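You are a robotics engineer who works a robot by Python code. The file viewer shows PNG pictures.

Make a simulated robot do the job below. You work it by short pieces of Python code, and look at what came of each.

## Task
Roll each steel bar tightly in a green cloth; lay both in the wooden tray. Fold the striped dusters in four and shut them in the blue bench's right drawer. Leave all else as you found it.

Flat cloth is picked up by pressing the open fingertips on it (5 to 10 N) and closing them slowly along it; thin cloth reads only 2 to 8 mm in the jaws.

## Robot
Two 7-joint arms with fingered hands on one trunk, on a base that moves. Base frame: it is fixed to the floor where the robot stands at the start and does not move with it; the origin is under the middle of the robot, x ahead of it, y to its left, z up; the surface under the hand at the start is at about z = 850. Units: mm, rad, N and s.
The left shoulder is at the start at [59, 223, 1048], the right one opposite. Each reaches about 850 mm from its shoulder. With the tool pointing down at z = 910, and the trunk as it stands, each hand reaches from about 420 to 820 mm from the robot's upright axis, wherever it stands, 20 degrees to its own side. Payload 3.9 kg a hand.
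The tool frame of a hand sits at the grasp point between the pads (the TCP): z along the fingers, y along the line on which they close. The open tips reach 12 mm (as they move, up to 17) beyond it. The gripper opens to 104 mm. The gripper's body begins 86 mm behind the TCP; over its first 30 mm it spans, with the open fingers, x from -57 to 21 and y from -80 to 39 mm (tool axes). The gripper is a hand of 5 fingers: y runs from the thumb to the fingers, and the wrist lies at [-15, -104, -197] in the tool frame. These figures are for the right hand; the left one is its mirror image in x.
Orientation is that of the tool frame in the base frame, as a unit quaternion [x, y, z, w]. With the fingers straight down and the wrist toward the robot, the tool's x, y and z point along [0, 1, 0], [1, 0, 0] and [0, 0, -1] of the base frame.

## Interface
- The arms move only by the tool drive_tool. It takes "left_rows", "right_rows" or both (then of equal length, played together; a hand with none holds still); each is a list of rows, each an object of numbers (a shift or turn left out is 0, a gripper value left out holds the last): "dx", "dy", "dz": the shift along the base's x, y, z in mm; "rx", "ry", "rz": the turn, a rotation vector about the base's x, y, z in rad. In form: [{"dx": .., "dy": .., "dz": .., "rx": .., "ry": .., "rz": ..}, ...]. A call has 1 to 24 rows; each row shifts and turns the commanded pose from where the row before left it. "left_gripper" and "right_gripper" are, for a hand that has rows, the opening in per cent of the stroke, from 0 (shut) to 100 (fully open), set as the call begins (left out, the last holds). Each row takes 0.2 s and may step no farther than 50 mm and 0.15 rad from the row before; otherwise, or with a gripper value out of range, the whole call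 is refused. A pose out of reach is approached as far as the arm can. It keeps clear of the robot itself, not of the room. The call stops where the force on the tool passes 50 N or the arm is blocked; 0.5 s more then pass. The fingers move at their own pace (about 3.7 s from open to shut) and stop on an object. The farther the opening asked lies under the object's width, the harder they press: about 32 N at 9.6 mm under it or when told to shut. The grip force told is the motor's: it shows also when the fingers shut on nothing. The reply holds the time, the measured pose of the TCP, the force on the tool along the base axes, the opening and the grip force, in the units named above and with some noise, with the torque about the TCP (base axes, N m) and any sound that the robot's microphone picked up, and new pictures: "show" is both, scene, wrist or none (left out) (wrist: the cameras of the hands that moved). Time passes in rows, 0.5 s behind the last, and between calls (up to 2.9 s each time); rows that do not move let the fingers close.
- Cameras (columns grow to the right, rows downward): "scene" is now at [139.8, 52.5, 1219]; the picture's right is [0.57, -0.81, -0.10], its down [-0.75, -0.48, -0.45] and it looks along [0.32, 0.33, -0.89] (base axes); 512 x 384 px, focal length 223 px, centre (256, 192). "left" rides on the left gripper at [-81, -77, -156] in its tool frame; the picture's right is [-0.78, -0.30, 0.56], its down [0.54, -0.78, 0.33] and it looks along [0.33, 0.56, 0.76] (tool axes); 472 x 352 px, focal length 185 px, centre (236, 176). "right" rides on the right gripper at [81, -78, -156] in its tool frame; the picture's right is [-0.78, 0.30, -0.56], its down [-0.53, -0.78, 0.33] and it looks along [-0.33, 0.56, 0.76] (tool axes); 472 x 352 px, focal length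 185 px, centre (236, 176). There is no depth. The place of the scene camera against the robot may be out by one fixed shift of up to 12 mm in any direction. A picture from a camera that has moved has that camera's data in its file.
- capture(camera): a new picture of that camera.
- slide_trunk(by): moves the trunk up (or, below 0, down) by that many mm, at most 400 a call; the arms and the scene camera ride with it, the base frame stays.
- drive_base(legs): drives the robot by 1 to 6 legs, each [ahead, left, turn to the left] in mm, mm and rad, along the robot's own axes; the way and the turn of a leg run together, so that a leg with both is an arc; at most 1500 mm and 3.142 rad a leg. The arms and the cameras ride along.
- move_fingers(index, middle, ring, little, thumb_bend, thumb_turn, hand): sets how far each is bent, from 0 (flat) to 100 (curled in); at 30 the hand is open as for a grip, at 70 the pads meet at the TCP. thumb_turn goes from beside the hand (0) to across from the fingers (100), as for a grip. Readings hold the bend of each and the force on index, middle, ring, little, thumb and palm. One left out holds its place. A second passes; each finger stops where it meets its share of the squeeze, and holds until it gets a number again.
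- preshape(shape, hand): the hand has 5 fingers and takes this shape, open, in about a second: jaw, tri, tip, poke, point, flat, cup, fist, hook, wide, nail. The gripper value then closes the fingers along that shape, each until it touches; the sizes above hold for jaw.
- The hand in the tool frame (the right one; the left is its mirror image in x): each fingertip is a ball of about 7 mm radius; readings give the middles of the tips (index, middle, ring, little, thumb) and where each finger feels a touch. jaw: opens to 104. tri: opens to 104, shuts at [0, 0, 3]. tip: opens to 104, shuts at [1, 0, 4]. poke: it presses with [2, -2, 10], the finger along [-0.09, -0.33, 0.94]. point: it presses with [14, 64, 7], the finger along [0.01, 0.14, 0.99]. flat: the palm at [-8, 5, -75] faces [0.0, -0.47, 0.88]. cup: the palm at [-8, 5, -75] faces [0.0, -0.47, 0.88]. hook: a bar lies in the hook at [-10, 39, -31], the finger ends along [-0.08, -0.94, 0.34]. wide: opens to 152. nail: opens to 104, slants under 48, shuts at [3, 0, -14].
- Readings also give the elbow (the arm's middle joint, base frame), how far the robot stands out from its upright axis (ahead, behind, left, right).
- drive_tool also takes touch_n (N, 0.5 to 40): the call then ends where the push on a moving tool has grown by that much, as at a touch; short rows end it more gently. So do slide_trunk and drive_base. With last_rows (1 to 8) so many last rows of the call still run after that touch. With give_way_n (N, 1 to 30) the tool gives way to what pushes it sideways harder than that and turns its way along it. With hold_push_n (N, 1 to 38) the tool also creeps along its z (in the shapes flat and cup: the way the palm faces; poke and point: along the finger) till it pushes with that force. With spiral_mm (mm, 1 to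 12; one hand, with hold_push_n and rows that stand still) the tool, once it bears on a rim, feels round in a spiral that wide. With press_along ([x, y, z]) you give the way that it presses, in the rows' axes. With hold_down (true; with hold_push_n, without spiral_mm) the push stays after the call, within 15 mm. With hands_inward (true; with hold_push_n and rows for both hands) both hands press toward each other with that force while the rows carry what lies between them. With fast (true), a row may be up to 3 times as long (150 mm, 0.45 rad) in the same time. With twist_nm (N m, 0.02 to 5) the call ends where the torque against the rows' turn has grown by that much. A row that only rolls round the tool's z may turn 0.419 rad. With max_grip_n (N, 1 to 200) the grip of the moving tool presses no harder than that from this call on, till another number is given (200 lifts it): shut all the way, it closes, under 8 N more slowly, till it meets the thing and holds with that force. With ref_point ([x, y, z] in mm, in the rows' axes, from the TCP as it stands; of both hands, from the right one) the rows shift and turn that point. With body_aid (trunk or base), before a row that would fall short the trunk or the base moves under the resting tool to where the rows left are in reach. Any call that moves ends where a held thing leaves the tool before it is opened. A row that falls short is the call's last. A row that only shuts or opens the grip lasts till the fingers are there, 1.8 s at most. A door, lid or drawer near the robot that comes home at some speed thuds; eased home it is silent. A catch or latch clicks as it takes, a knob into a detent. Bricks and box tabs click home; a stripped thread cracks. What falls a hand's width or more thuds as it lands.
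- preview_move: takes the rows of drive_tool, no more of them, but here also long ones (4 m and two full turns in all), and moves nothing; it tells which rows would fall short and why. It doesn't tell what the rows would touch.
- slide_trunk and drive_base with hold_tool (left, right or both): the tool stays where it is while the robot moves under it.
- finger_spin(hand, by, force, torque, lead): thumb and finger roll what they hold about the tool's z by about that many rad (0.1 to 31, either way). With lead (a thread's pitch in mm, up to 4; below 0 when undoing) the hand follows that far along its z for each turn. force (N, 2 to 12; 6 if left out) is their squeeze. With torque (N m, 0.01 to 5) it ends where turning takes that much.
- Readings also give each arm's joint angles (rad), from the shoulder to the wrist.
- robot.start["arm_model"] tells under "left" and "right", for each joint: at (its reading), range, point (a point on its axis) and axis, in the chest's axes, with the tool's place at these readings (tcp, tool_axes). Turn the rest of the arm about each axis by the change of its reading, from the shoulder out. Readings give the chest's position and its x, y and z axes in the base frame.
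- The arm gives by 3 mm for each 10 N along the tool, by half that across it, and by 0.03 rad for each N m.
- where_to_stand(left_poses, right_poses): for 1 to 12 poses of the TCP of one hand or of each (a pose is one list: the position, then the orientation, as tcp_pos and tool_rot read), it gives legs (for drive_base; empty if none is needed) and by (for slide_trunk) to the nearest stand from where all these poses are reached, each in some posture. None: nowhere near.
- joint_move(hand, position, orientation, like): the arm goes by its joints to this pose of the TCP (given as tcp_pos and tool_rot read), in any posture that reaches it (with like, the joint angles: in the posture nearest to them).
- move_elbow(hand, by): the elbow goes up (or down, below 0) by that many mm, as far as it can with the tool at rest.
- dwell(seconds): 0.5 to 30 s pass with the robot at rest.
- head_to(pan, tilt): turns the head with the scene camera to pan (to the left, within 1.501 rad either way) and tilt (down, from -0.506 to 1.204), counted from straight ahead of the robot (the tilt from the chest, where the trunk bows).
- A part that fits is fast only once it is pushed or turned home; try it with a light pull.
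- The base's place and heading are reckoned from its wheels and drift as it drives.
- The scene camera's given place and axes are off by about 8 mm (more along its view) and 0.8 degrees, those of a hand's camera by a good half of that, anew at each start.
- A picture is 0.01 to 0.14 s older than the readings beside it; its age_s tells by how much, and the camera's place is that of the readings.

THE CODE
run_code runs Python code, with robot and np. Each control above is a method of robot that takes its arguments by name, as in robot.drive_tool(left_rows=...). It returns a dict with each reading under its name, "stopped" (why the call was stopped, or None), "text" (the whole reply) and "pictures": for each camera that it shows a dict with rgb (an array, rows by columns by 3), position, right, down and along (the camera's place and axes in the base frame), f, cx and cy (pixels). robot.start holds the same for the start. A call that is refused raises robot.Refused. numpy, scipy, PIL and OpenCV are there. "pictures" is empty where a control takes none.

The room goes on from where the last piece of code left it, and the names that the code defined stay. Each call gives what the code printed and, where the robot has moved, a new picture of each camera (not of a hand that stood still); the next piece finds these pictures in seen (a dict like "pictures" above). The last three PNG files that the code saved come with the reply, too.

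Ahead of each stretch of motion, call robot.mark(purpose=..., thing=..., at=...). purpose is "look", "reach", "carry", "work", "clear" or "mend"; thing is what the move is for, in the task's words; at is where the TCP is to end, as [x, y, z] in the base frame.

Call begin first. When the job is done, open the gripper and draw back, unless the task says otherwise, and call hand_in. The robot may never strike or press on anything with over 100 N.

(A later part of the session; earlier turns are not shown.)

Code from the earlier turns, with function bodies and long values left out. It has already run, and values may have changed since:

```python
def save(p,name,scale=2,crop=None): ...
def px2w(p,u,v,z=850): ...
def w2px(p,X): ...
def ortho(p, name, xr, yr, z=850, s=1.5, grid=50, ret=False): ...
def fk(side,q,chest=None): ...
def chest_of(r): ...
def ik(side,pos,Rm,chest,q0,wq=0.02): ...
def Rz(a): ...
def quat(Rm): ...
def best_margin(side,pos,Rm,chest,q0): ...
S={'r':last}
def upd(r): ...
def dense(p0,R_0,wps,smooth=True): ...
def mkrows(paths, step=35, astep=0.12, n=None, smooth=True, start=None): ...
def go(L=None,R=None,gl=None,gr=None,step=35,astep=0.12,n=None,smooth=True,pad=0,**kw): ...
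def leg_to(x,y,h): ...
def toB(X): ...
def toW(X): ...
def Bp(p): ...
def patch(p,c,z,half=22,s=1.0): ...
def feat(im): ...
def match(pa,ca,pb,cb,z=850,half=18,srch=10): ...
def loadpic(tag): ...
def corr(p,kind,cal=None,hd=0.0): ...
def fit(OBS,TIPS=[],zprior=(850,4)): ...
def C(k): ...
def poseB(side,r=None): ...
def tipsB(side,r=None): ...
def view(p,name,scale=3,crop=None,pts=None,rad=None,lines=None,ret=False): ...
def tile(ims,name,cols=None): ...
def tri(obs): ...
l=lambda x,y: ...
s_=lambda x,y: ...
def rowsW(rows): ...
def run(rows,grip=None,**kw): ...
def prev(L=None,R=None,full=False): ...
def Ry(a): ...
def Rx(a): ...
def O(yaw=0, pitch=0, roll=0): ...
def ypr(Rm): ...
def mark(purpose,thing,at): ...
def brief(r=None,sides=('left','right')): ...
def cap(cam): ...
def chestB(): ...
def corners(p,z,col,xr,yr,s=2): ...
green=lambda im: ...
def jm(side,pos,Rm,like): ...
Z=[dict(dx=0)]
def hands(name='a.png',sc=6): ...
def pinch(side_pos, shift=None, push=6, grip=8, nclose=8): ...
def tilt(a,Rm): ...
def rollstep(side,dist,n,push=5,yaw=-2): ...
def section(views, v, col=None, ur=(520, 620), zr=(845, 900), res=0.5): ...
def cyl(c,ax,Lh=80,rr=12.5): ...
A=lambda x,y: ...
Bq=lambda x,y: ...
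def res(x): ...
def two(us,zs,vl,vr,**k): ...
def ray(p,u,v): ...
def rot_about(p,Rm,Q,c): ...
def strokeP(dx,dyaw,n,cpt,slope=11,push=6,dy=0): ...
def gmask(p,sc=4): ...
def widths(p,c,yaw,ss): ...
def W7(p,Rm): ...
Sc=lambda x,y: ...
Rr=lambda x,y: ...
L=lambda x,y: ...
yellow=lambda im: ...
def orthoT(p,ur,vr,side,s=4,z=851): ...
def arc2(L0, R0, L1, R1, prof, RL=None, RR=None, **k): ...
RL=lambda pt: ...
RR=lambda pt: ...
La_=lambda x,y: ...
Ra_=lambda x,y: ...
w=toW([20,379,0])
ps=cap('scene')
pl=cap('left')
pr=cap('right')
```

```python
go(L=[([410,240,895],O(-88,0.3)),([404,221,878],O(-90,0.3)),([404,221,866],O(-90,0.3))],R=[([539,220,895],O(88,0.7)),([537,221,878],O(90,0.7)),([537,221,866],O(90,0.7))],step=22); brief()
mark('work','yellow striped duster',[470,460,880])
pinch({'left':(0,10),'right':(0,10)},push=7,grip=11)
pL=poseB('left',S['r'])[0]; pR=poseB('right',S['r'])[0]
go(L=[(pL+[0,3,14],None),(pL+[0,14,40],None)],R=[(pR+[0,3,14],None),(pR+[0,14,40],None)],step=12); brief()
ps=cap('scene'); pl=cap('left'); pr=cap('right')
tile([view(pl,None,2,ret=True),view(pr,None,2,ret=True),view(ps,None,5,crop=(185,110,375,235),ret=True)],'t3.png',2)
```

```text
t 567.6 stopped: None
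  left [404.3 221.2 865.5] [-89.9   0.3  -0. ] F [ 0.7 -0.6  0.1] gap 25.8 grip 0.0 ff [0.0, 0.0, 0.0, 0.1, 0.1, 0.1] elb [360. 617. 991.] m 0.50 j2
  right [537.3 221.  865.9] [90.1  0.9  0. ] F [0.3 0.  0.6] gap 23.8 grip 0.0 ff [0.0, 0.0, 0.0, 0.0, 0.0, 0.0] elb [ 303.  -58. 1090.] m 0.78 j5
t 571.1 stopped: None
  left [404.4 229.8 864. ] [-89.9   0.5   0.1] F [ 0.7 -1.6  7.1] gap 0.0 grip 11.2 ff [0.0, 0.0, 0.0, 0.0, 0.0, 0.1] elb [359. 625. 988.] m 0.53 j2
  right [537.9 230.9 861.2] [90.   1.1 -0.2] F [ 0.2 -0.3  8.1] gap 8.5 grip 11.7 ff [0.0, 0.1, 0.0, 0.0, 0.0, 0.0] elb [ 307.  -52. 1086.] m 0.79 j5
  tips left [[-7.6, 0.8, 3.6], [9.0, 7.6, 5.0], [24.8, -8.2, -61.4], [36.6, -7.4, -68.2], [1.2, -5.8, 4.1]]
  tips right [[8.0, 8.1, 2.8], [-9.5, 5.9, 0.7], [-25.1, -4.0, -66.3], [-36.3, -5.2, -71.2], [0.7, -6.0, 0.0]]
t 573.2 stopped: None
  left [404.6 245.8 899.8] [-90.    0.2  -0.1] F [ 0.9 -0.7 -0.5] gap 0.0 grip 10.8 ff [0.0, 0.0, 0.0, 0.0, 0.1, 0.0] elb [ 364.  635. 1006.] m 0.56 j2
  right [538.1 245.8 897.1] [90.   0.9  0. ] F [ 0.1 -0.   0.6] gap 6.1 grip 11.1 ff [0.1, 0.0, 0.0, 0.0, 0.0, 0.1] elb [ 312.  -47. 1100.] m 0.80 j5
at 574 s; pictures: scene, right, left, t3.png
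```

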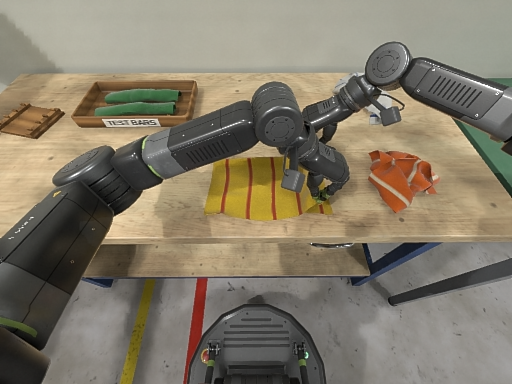

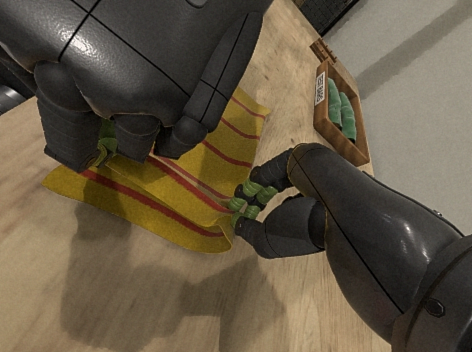

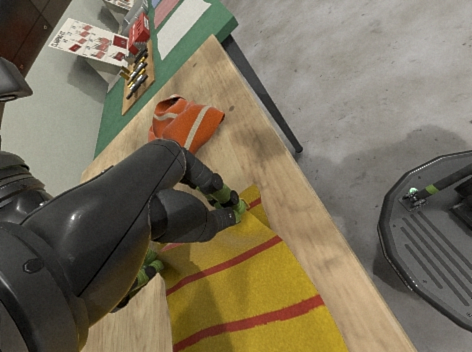

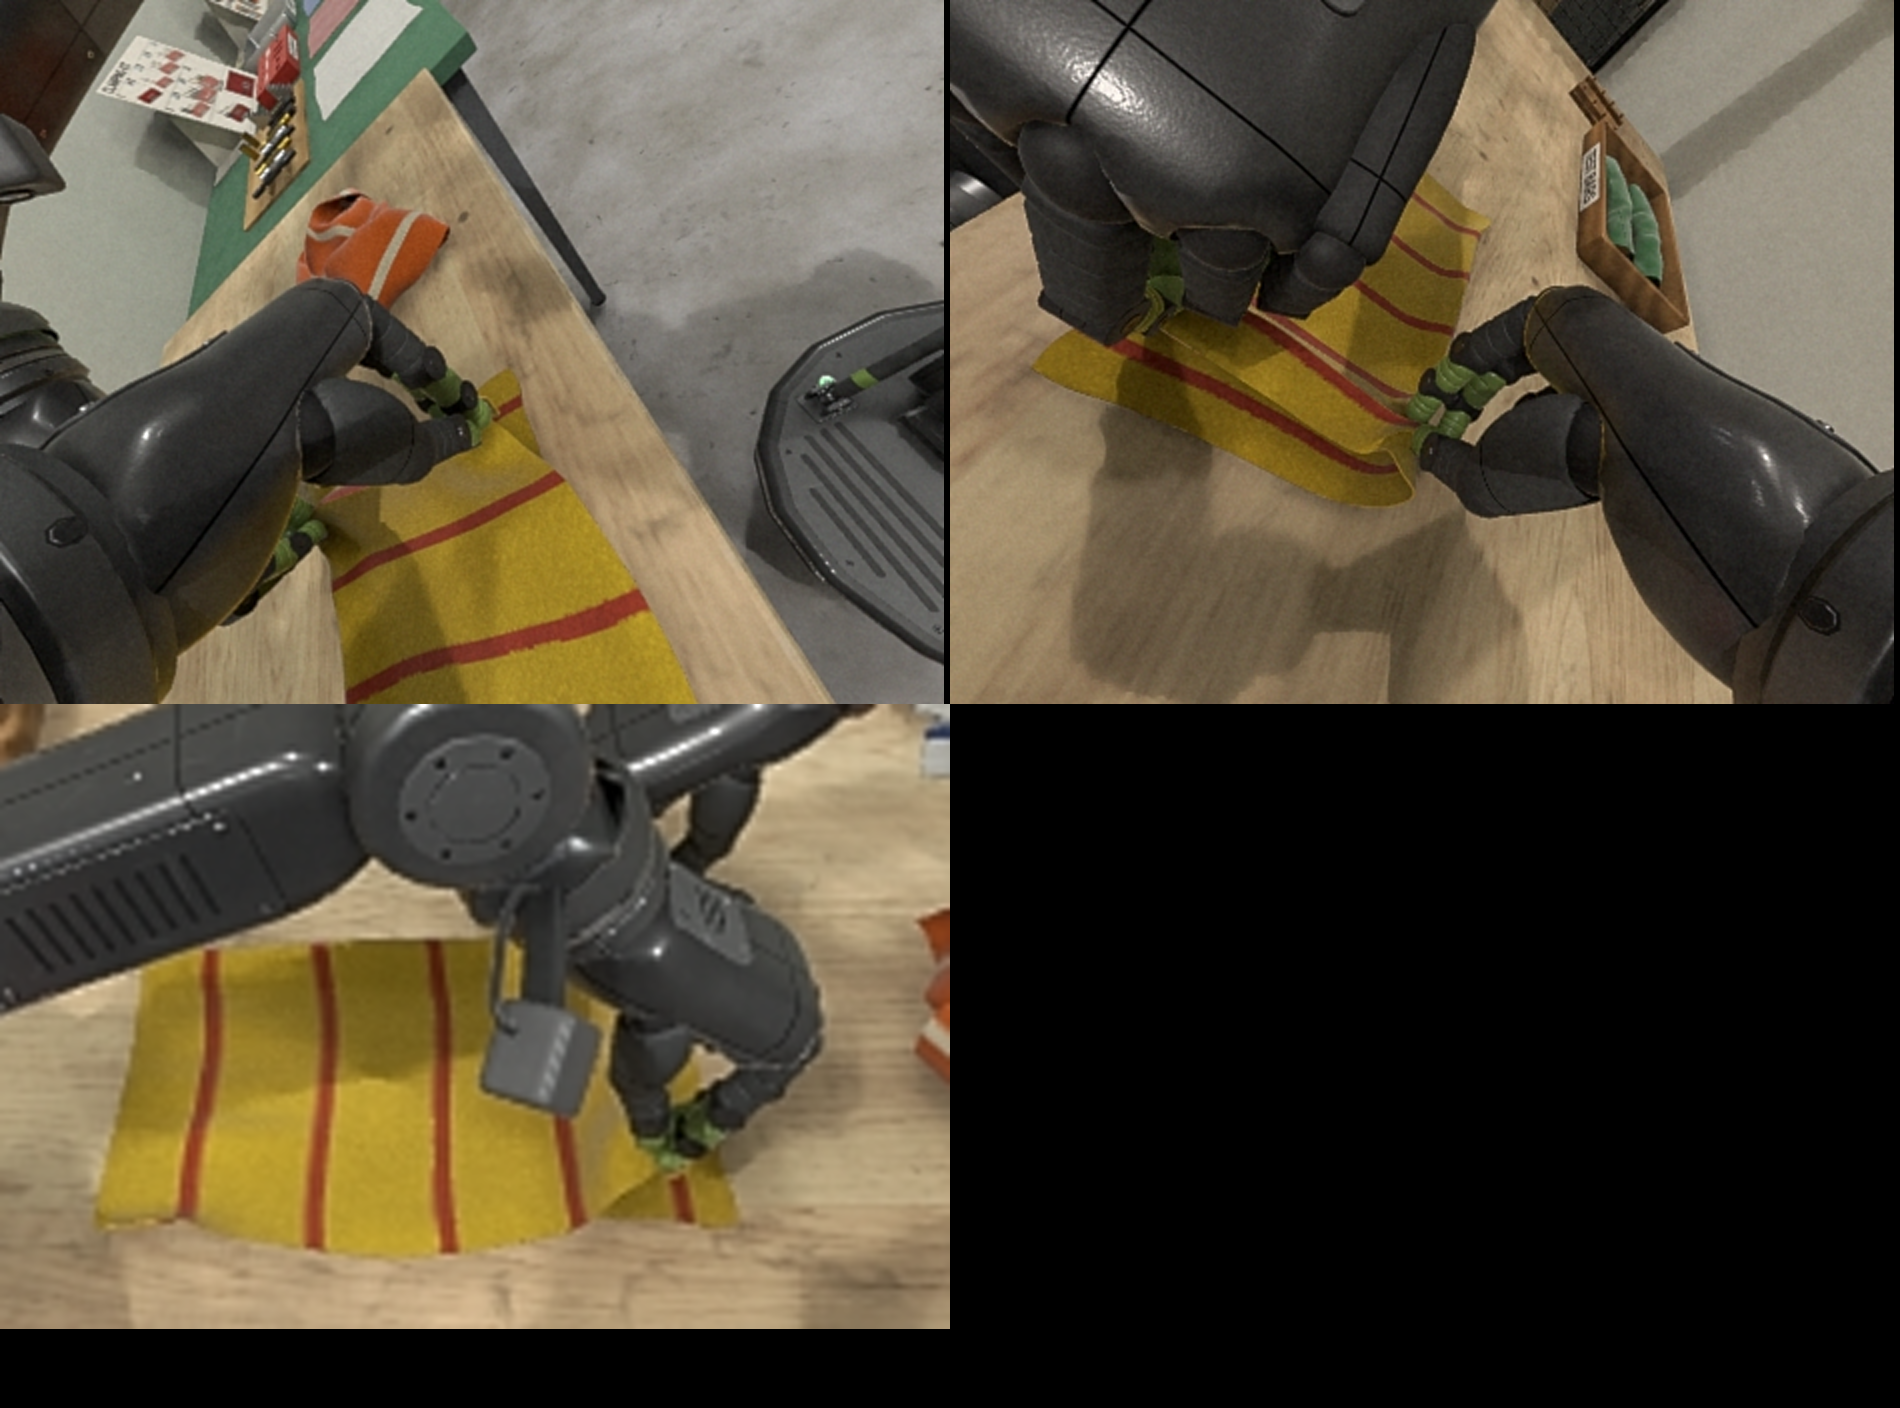

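```python
mark('mend','yellow striped duster',[404,236,864])
go(L=[([404,246,875],None)],R=[([538,236,875],None)],step=10)
go(L=[([404,232,870],O(-90,0.3))],gl=44,n=4,pad=2); brief(); print(tipsB('left').round(1)[[0,1,4]].tolist())
ps=cap('scene'); pl=cap('left'); pr=cap('right')
tile([view(pl,None,4,crop=(160,130,360,330),ret=True),view(pr,None,4,crop=(20,100,270,300),ret=True),view(ps,None,10,crop=(280,165,360,235),ret=True)],'t3.png',2)
```

```text
t 576.1 stopped: None
  left [403.3 232.7 870.5] [-90.    0.2  -0.1] F [ 1.1 -0.6 -0.6] gap 44.9 grip 0.0 ff [0.0, 0.0, 0.0, 0.0, 0.1, 0.0] elb [360. 626. 990.] m 0.53 j2
  right [537.8 236.  875.1] [90.   0.9  0. ] F [0.3 0.2 0.5] gap 6.1 grip 11.0 ff [0.1, 0.1, 0.0, 0.1, 0.0, 0.1] elb [ 308.  -52. 1089.] m 0.81 j5
[[394.0, 202.1, 866.4], [412.4, 203.2, 867.0], [403.5, 264.6, 867.5]]
at 576 s; pictures: scene, right, left, t3.png
```

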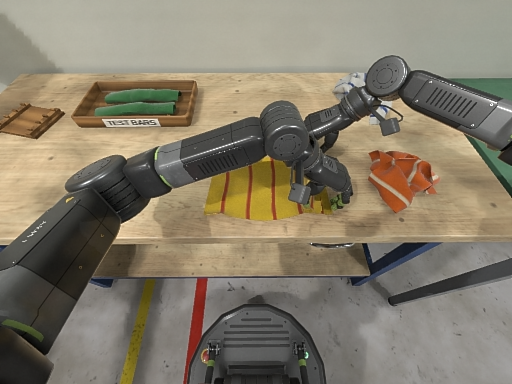

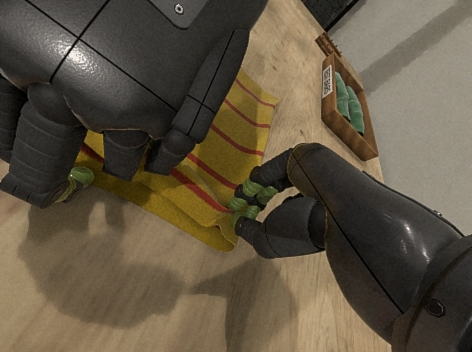

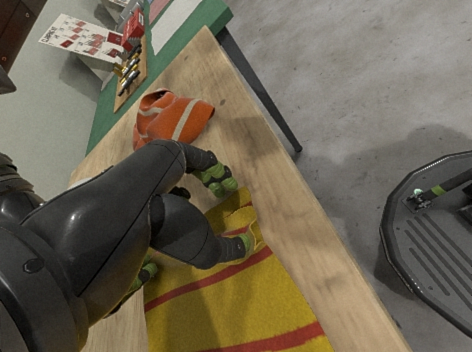

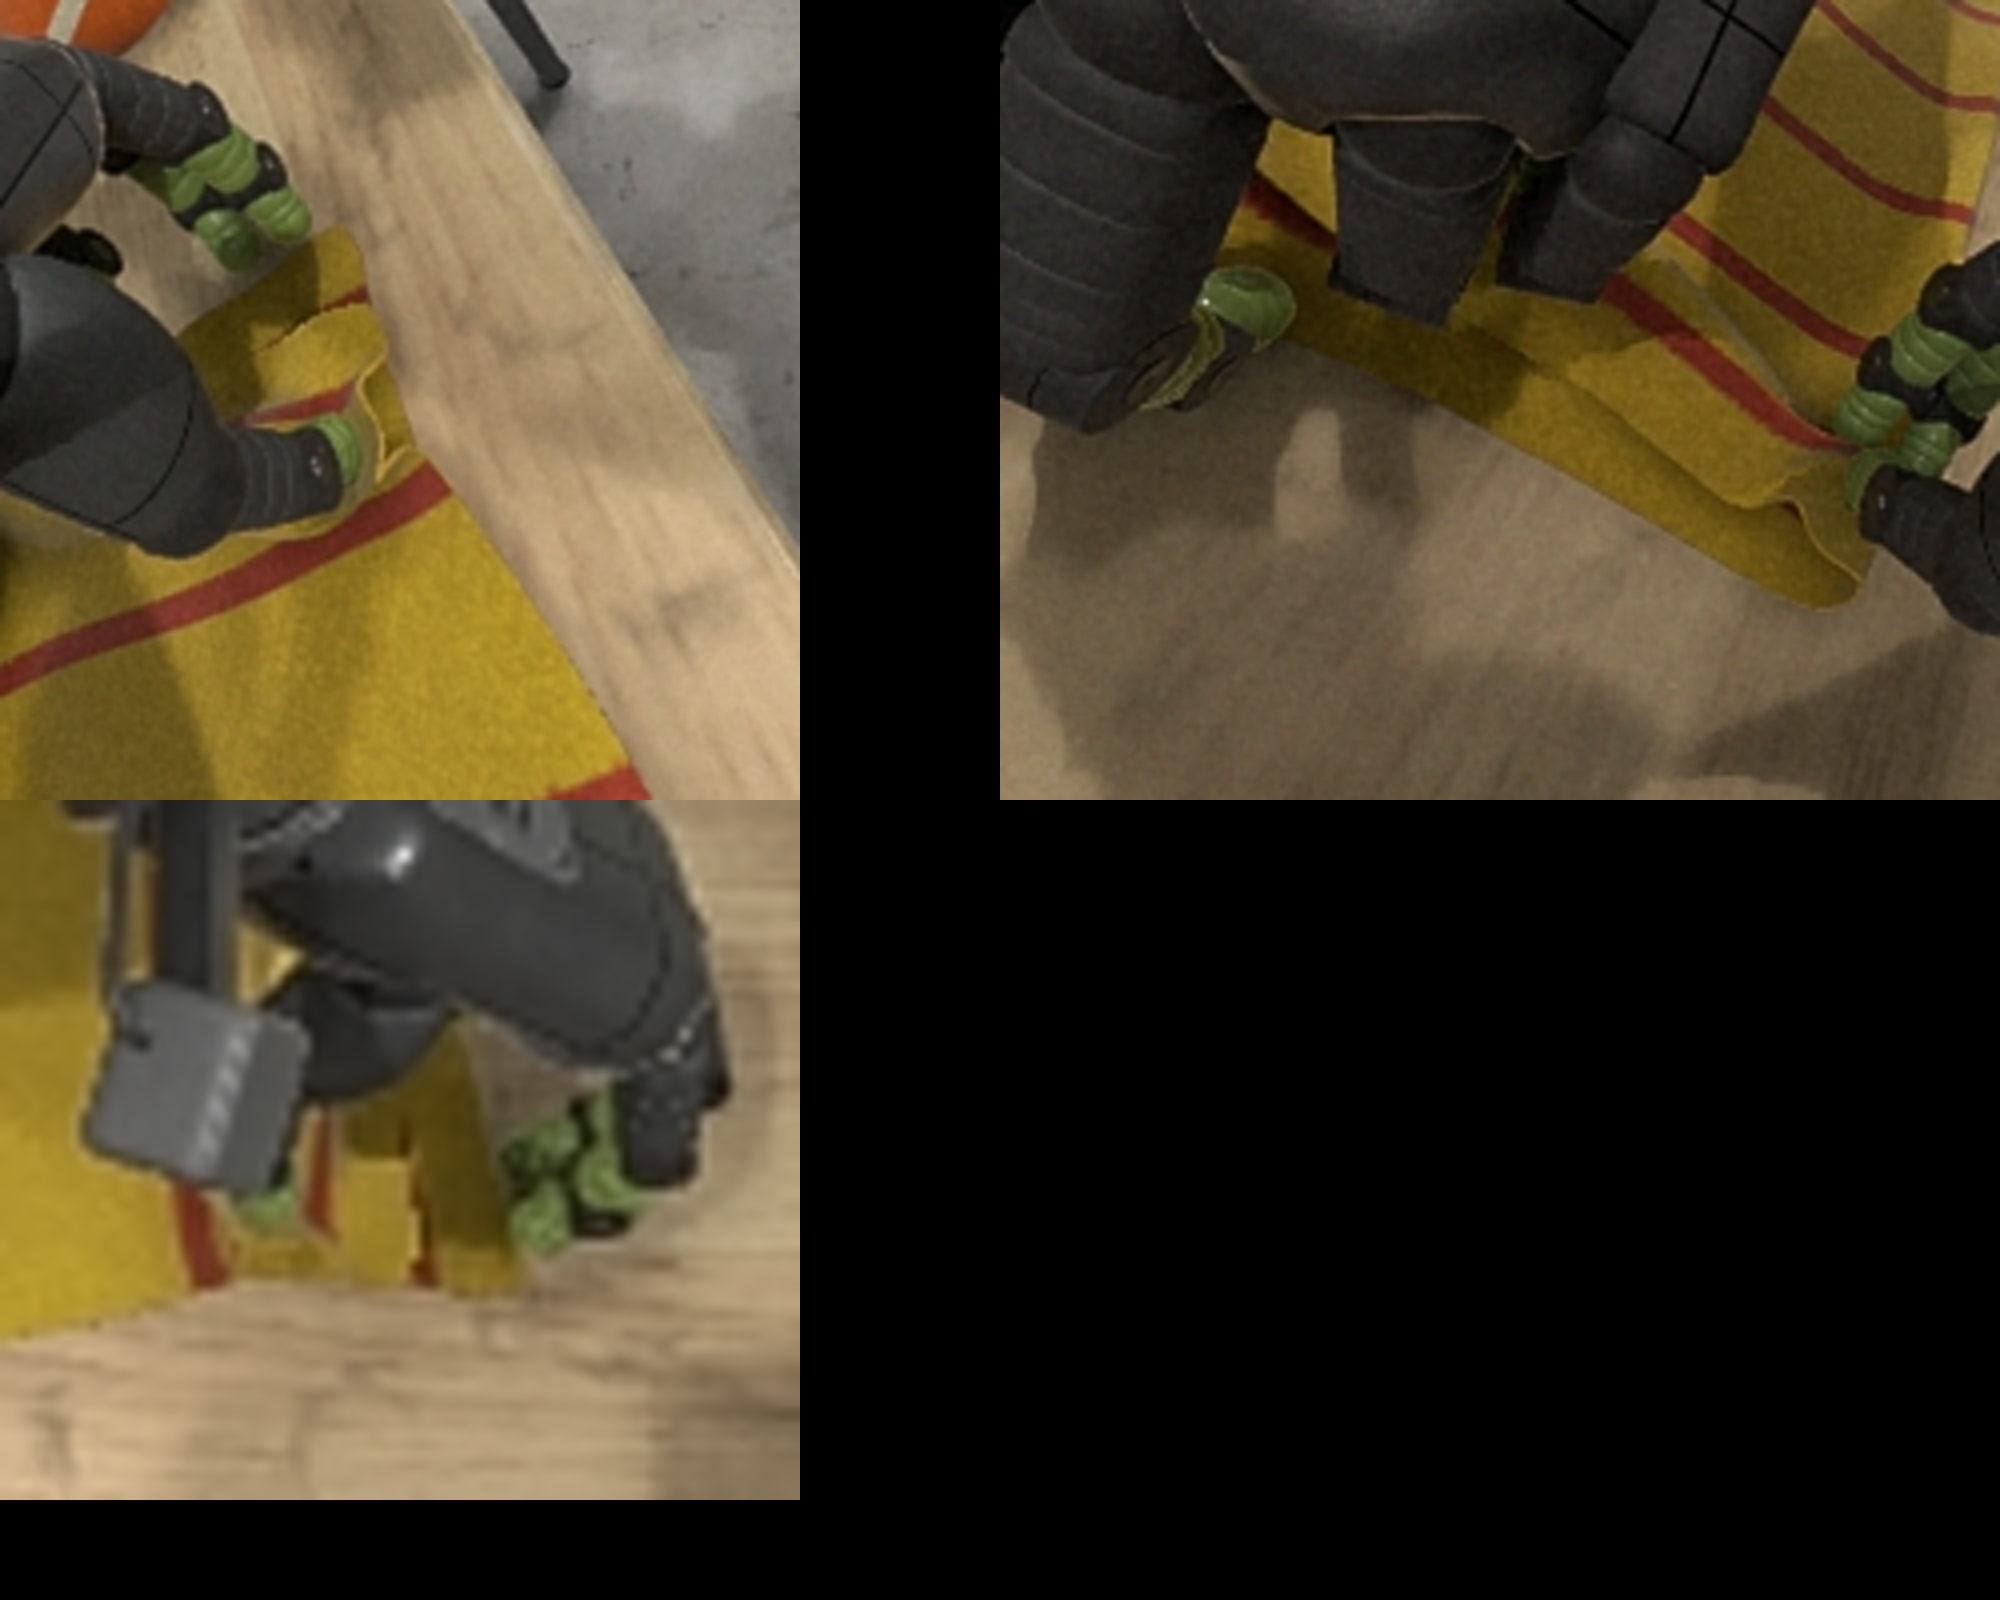

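```python
go(L=[([404,241,869],O(-90,0.3)),([404,241,865],O(-90,0.3))],n=3)
pinch({'left':(0,14)},push=9,grip=11)
a1=view(cap('left'),None,4,crop=(160,130,360,330),ret=True)
go(L=[([404,258,880],None),([404,268,905],None)],R=[([538,240,885],None),([538,250,902],None)],step=10); brief(); print(S['r']['left_fingertips'],S['r']['right_fingertips'])
ps=cap('scene'); pl=cap('left'); pr=cap('right')
tile([a1,view(pl,None,4,crop=(160,130,360,330),ret=True),view(pr,None,4,crop=(20,100,270,300),ret=True),view(ps,None,10,crop=(270,160,360,235),ret=True)],'t3.png',2)
```

```text
t 580.7 stopped: None
  left [404.  253.8 863.7] [-90.    0.4   0.2] F [0.6 0.3 9.1] gap 0.7 grip 11.5 ff [0.1, 0.1, 0.1, 0.1, 0.0, 0.0] elb [355. 647. 984.] m 0.60 j2
  tips left [[-9.3, 1.3, 3.1], [8.1, 3.0, 4.3], [25.0, -7.5, -55.8], [36.3, -7.8, -61.7], [0.4, -16.8, 2.9]]
t 582.6 stopped: None
  left [404.5 269.  900.6] [-90.    0.5   0.1] F [ 0.3 -0.8 -0.3] gap 0.0 grip 10.7 ff [0.0, 0.0, 0.0, 0.1, 0.0, 0.0] elb [ 360.  658. 1002.] m 0.63 j2
  right [538.3 250.3 902.4] [90.1  0.9  0. ] F [ 0.2 -0.2  0.4] gap 6.1 grip 11.1 ff [0.0, 0.0, 0.0, 0.1, 0.1, 0.1] elb [ 314.  -45. 1104.] m 0.79 j5
[[-8.2, -0.2, 2.6], [8.8, 3.2, 4.1], [24.5, -4.7, -66.2], [37.2, -5.8, -70.8], [2.6, -12.1, 1.3]] [[9.0, 8.0, 2.7], [-9.5, 3.5, 1.0], [-25.1, -4.0, -66.3], [-36.3, -5.2, -71.2], [0.3, -5.5, 0.9]]
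at 583 s; pictures: scene, right, left, t3.png
```

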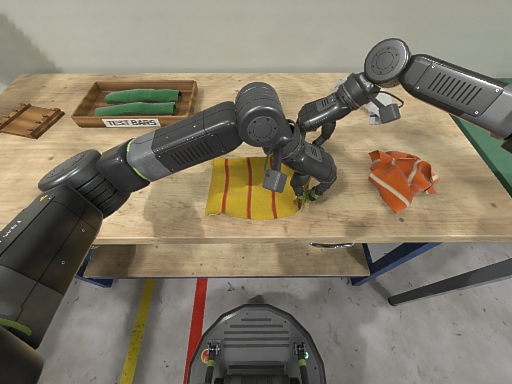

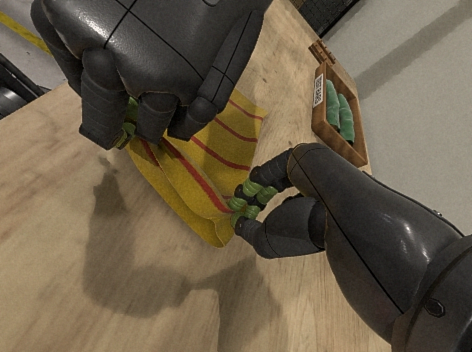

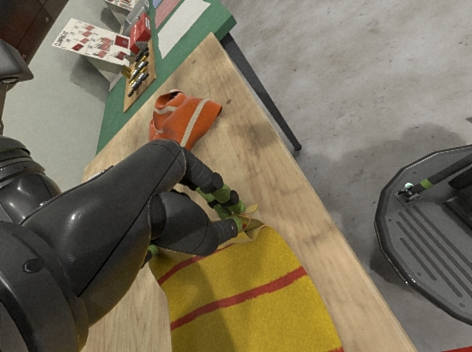

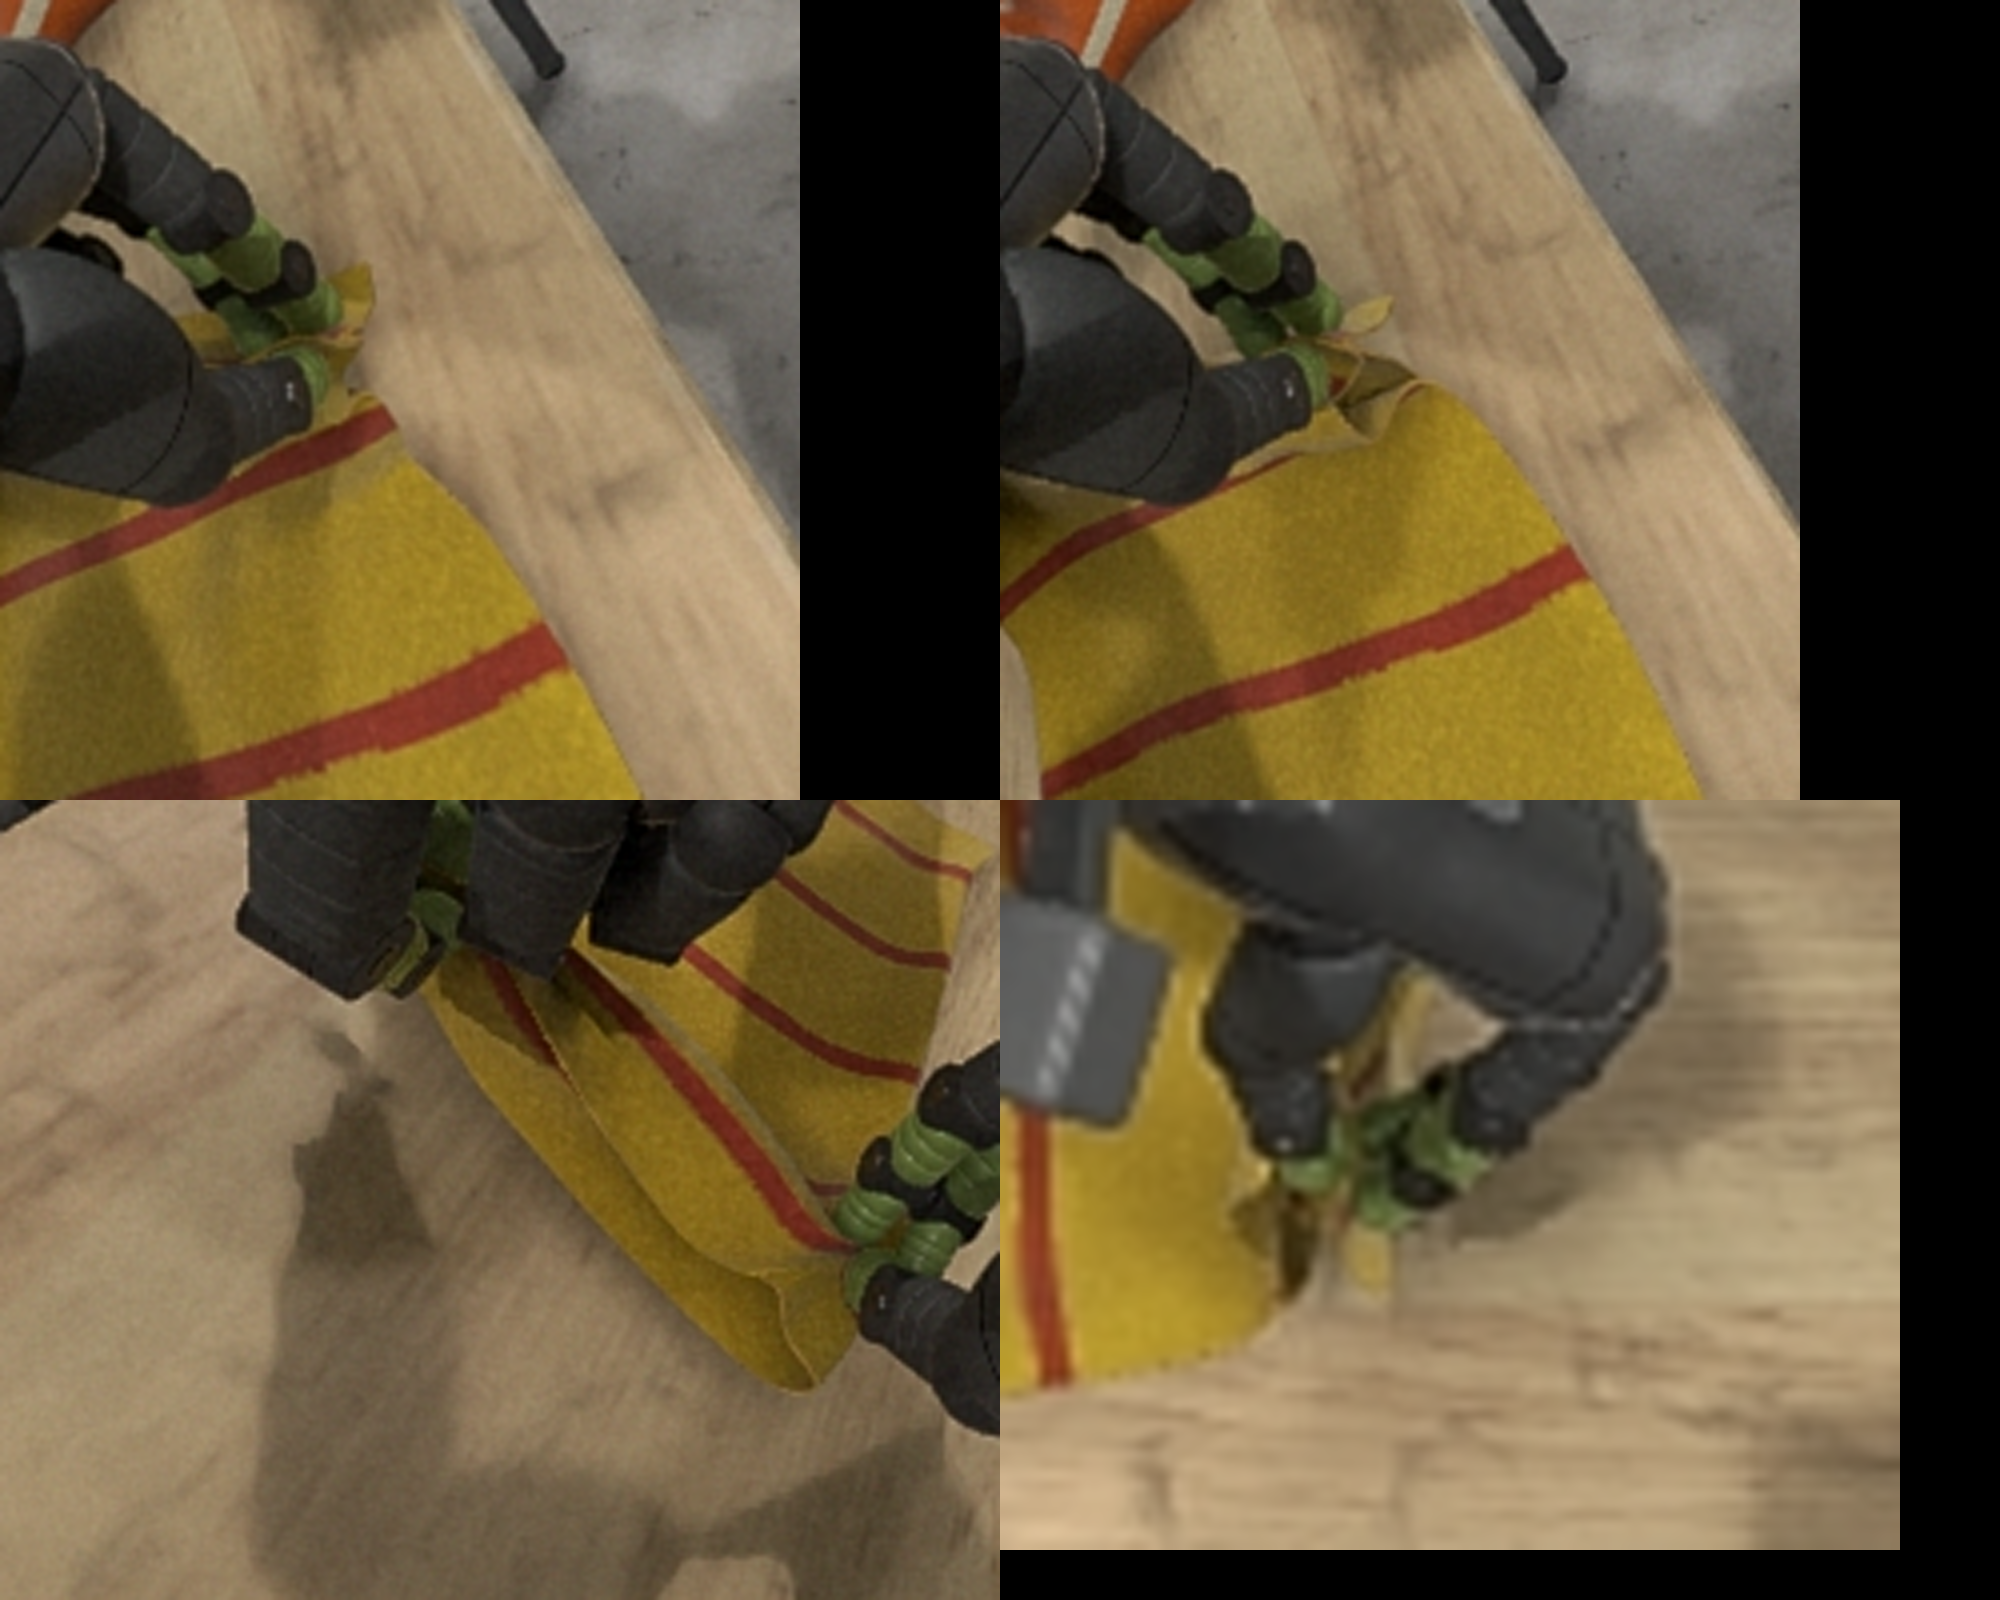

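```python
mark('work','yellow striped duster',[404,430,884])
Lp=[([404,300,925],O(-90,10)),([404,350,932],O(-90,26)),([404,400,914],O(-90,42)),([404,430,886],O(-90,52))]
Rp=[([538,290,945],O(90,-4)),([537,350,960],O(90,-12)),([536,410,934],O(90,-20)),([535,449,888],O(90,-26))]
prev(L=Lp,R=Rp)
go(L=Lp,R=Rp,step=18,pad=1); brief()
ps=cap('scene'); pl=cap('left'); pr=cap('right')
tile([view(pl,None,2,ret=True),view(pr,None,2,ret=True),ortho(ps,None,(340,600),(280,560),z=856,s=3,ret=True)],'t3.png',2)
```

```text
PREV: every row is in reach
t 586.9 stopped: None
  left [403.7 430.2 885.7] [-89.7  52.    0. ] F [ 1.1  0.1 -0.3] gap 0.0 grip 10.7 ff [0.0, 0.0, 0.1, 0.1, 0.1, 0.1] elb [163. 809. 879.] m 0.64 j4
  right [535.2 448.8 888. ] [ 90.  -26.2   0.1] F [0.  0.1 0.8] gap 6.1 grip 11.2 ff [0.1, 0.0, 0.0, 0.0, 0.1, 0.0] elb [ 381.  189. 1143.] m 0.36 j2
at 587 s; pictures: scene, right, left, t3.png
```

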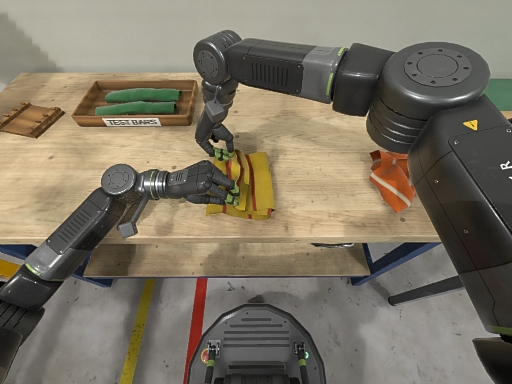

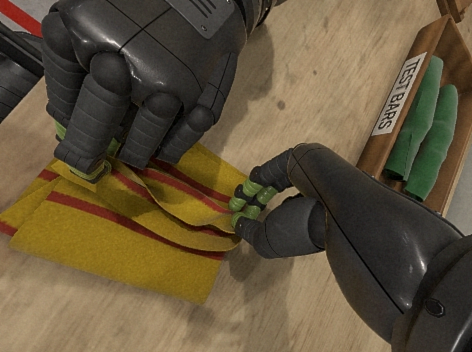

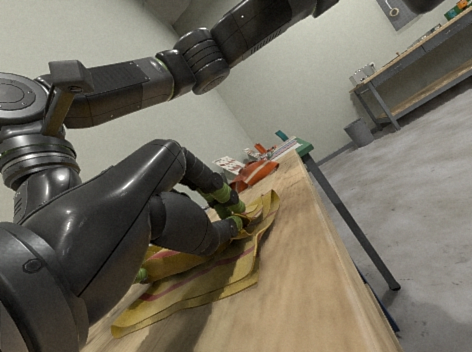

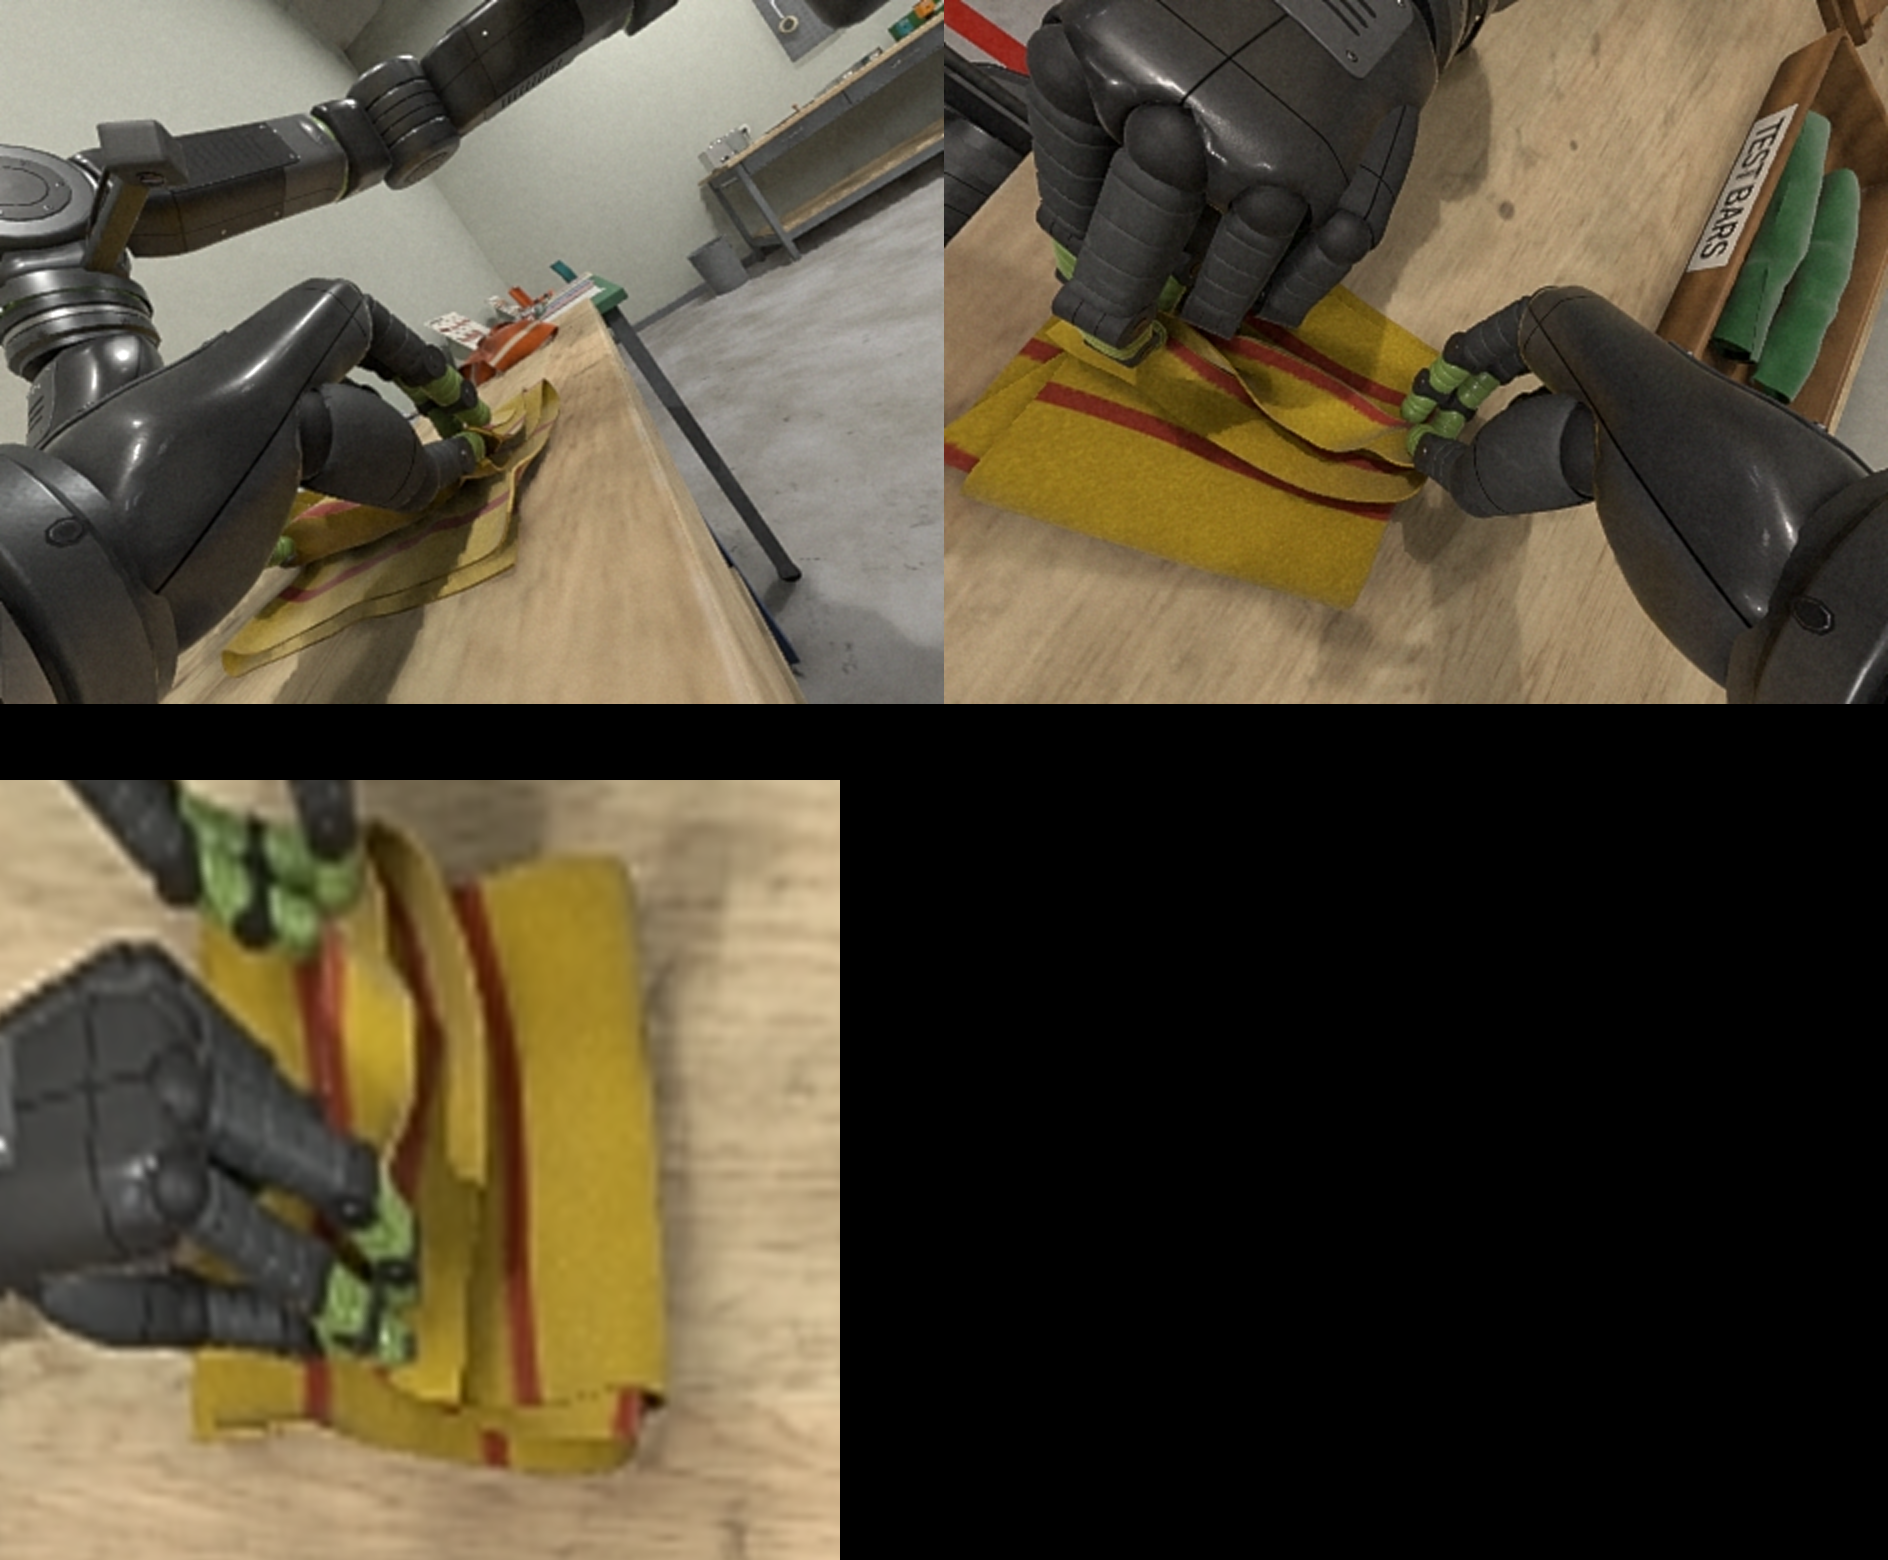

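```python
go(L=[([403,442,885],None)],R=[([534,461,886],None)],n=2)
mark('clear','yellow striped duster',[403,520,900])
run({'left':Z*2,'right':Z*2},{'left':18,'right':22})
go(L=[([403,470,886],O(-90,48)),([403,510,890],O(-90,40)),([405,545,925],O(-88,25))],R=[([530,490,882],O(90,-24)),([528,520,884],O(90,-20)),([540,500,935],O(80,-8))],step=14); brief()
ps=cap('scene'); pl=cap('left'); pr=cap('right')
tile([view(pl,None,2,ret=True),view(pr,None,2,ret=True),ortho(ps,None,(340,600),(280,560),z=856,s=3,ret=True)],'t3.png',2)
```

```text
t 591.5 stopped: None
  left [405.  544.9 924.6] [-88.1  24.9  -0.1] F [ 1.  -0.3 -0.7] gap 19.7 grip 0.0 ff [0.0, 0.0, 0.0, 0.1, 0.0, 0.0] elb [168. 883. 983.] m 0.53 j4
  right [540.2 499.8 934.9] [79.9 -8.2 -0.2] F [ 0.  -0.3  0.5] gap 23.8 grip 0.2 ff [0.0, 0.0, 0.0, 0.0, 0.0, 0.0] elb [ 383.  162. 1122.] m 0.45 j2
at 592 s; pictures: scene, right, left, t3.png
```

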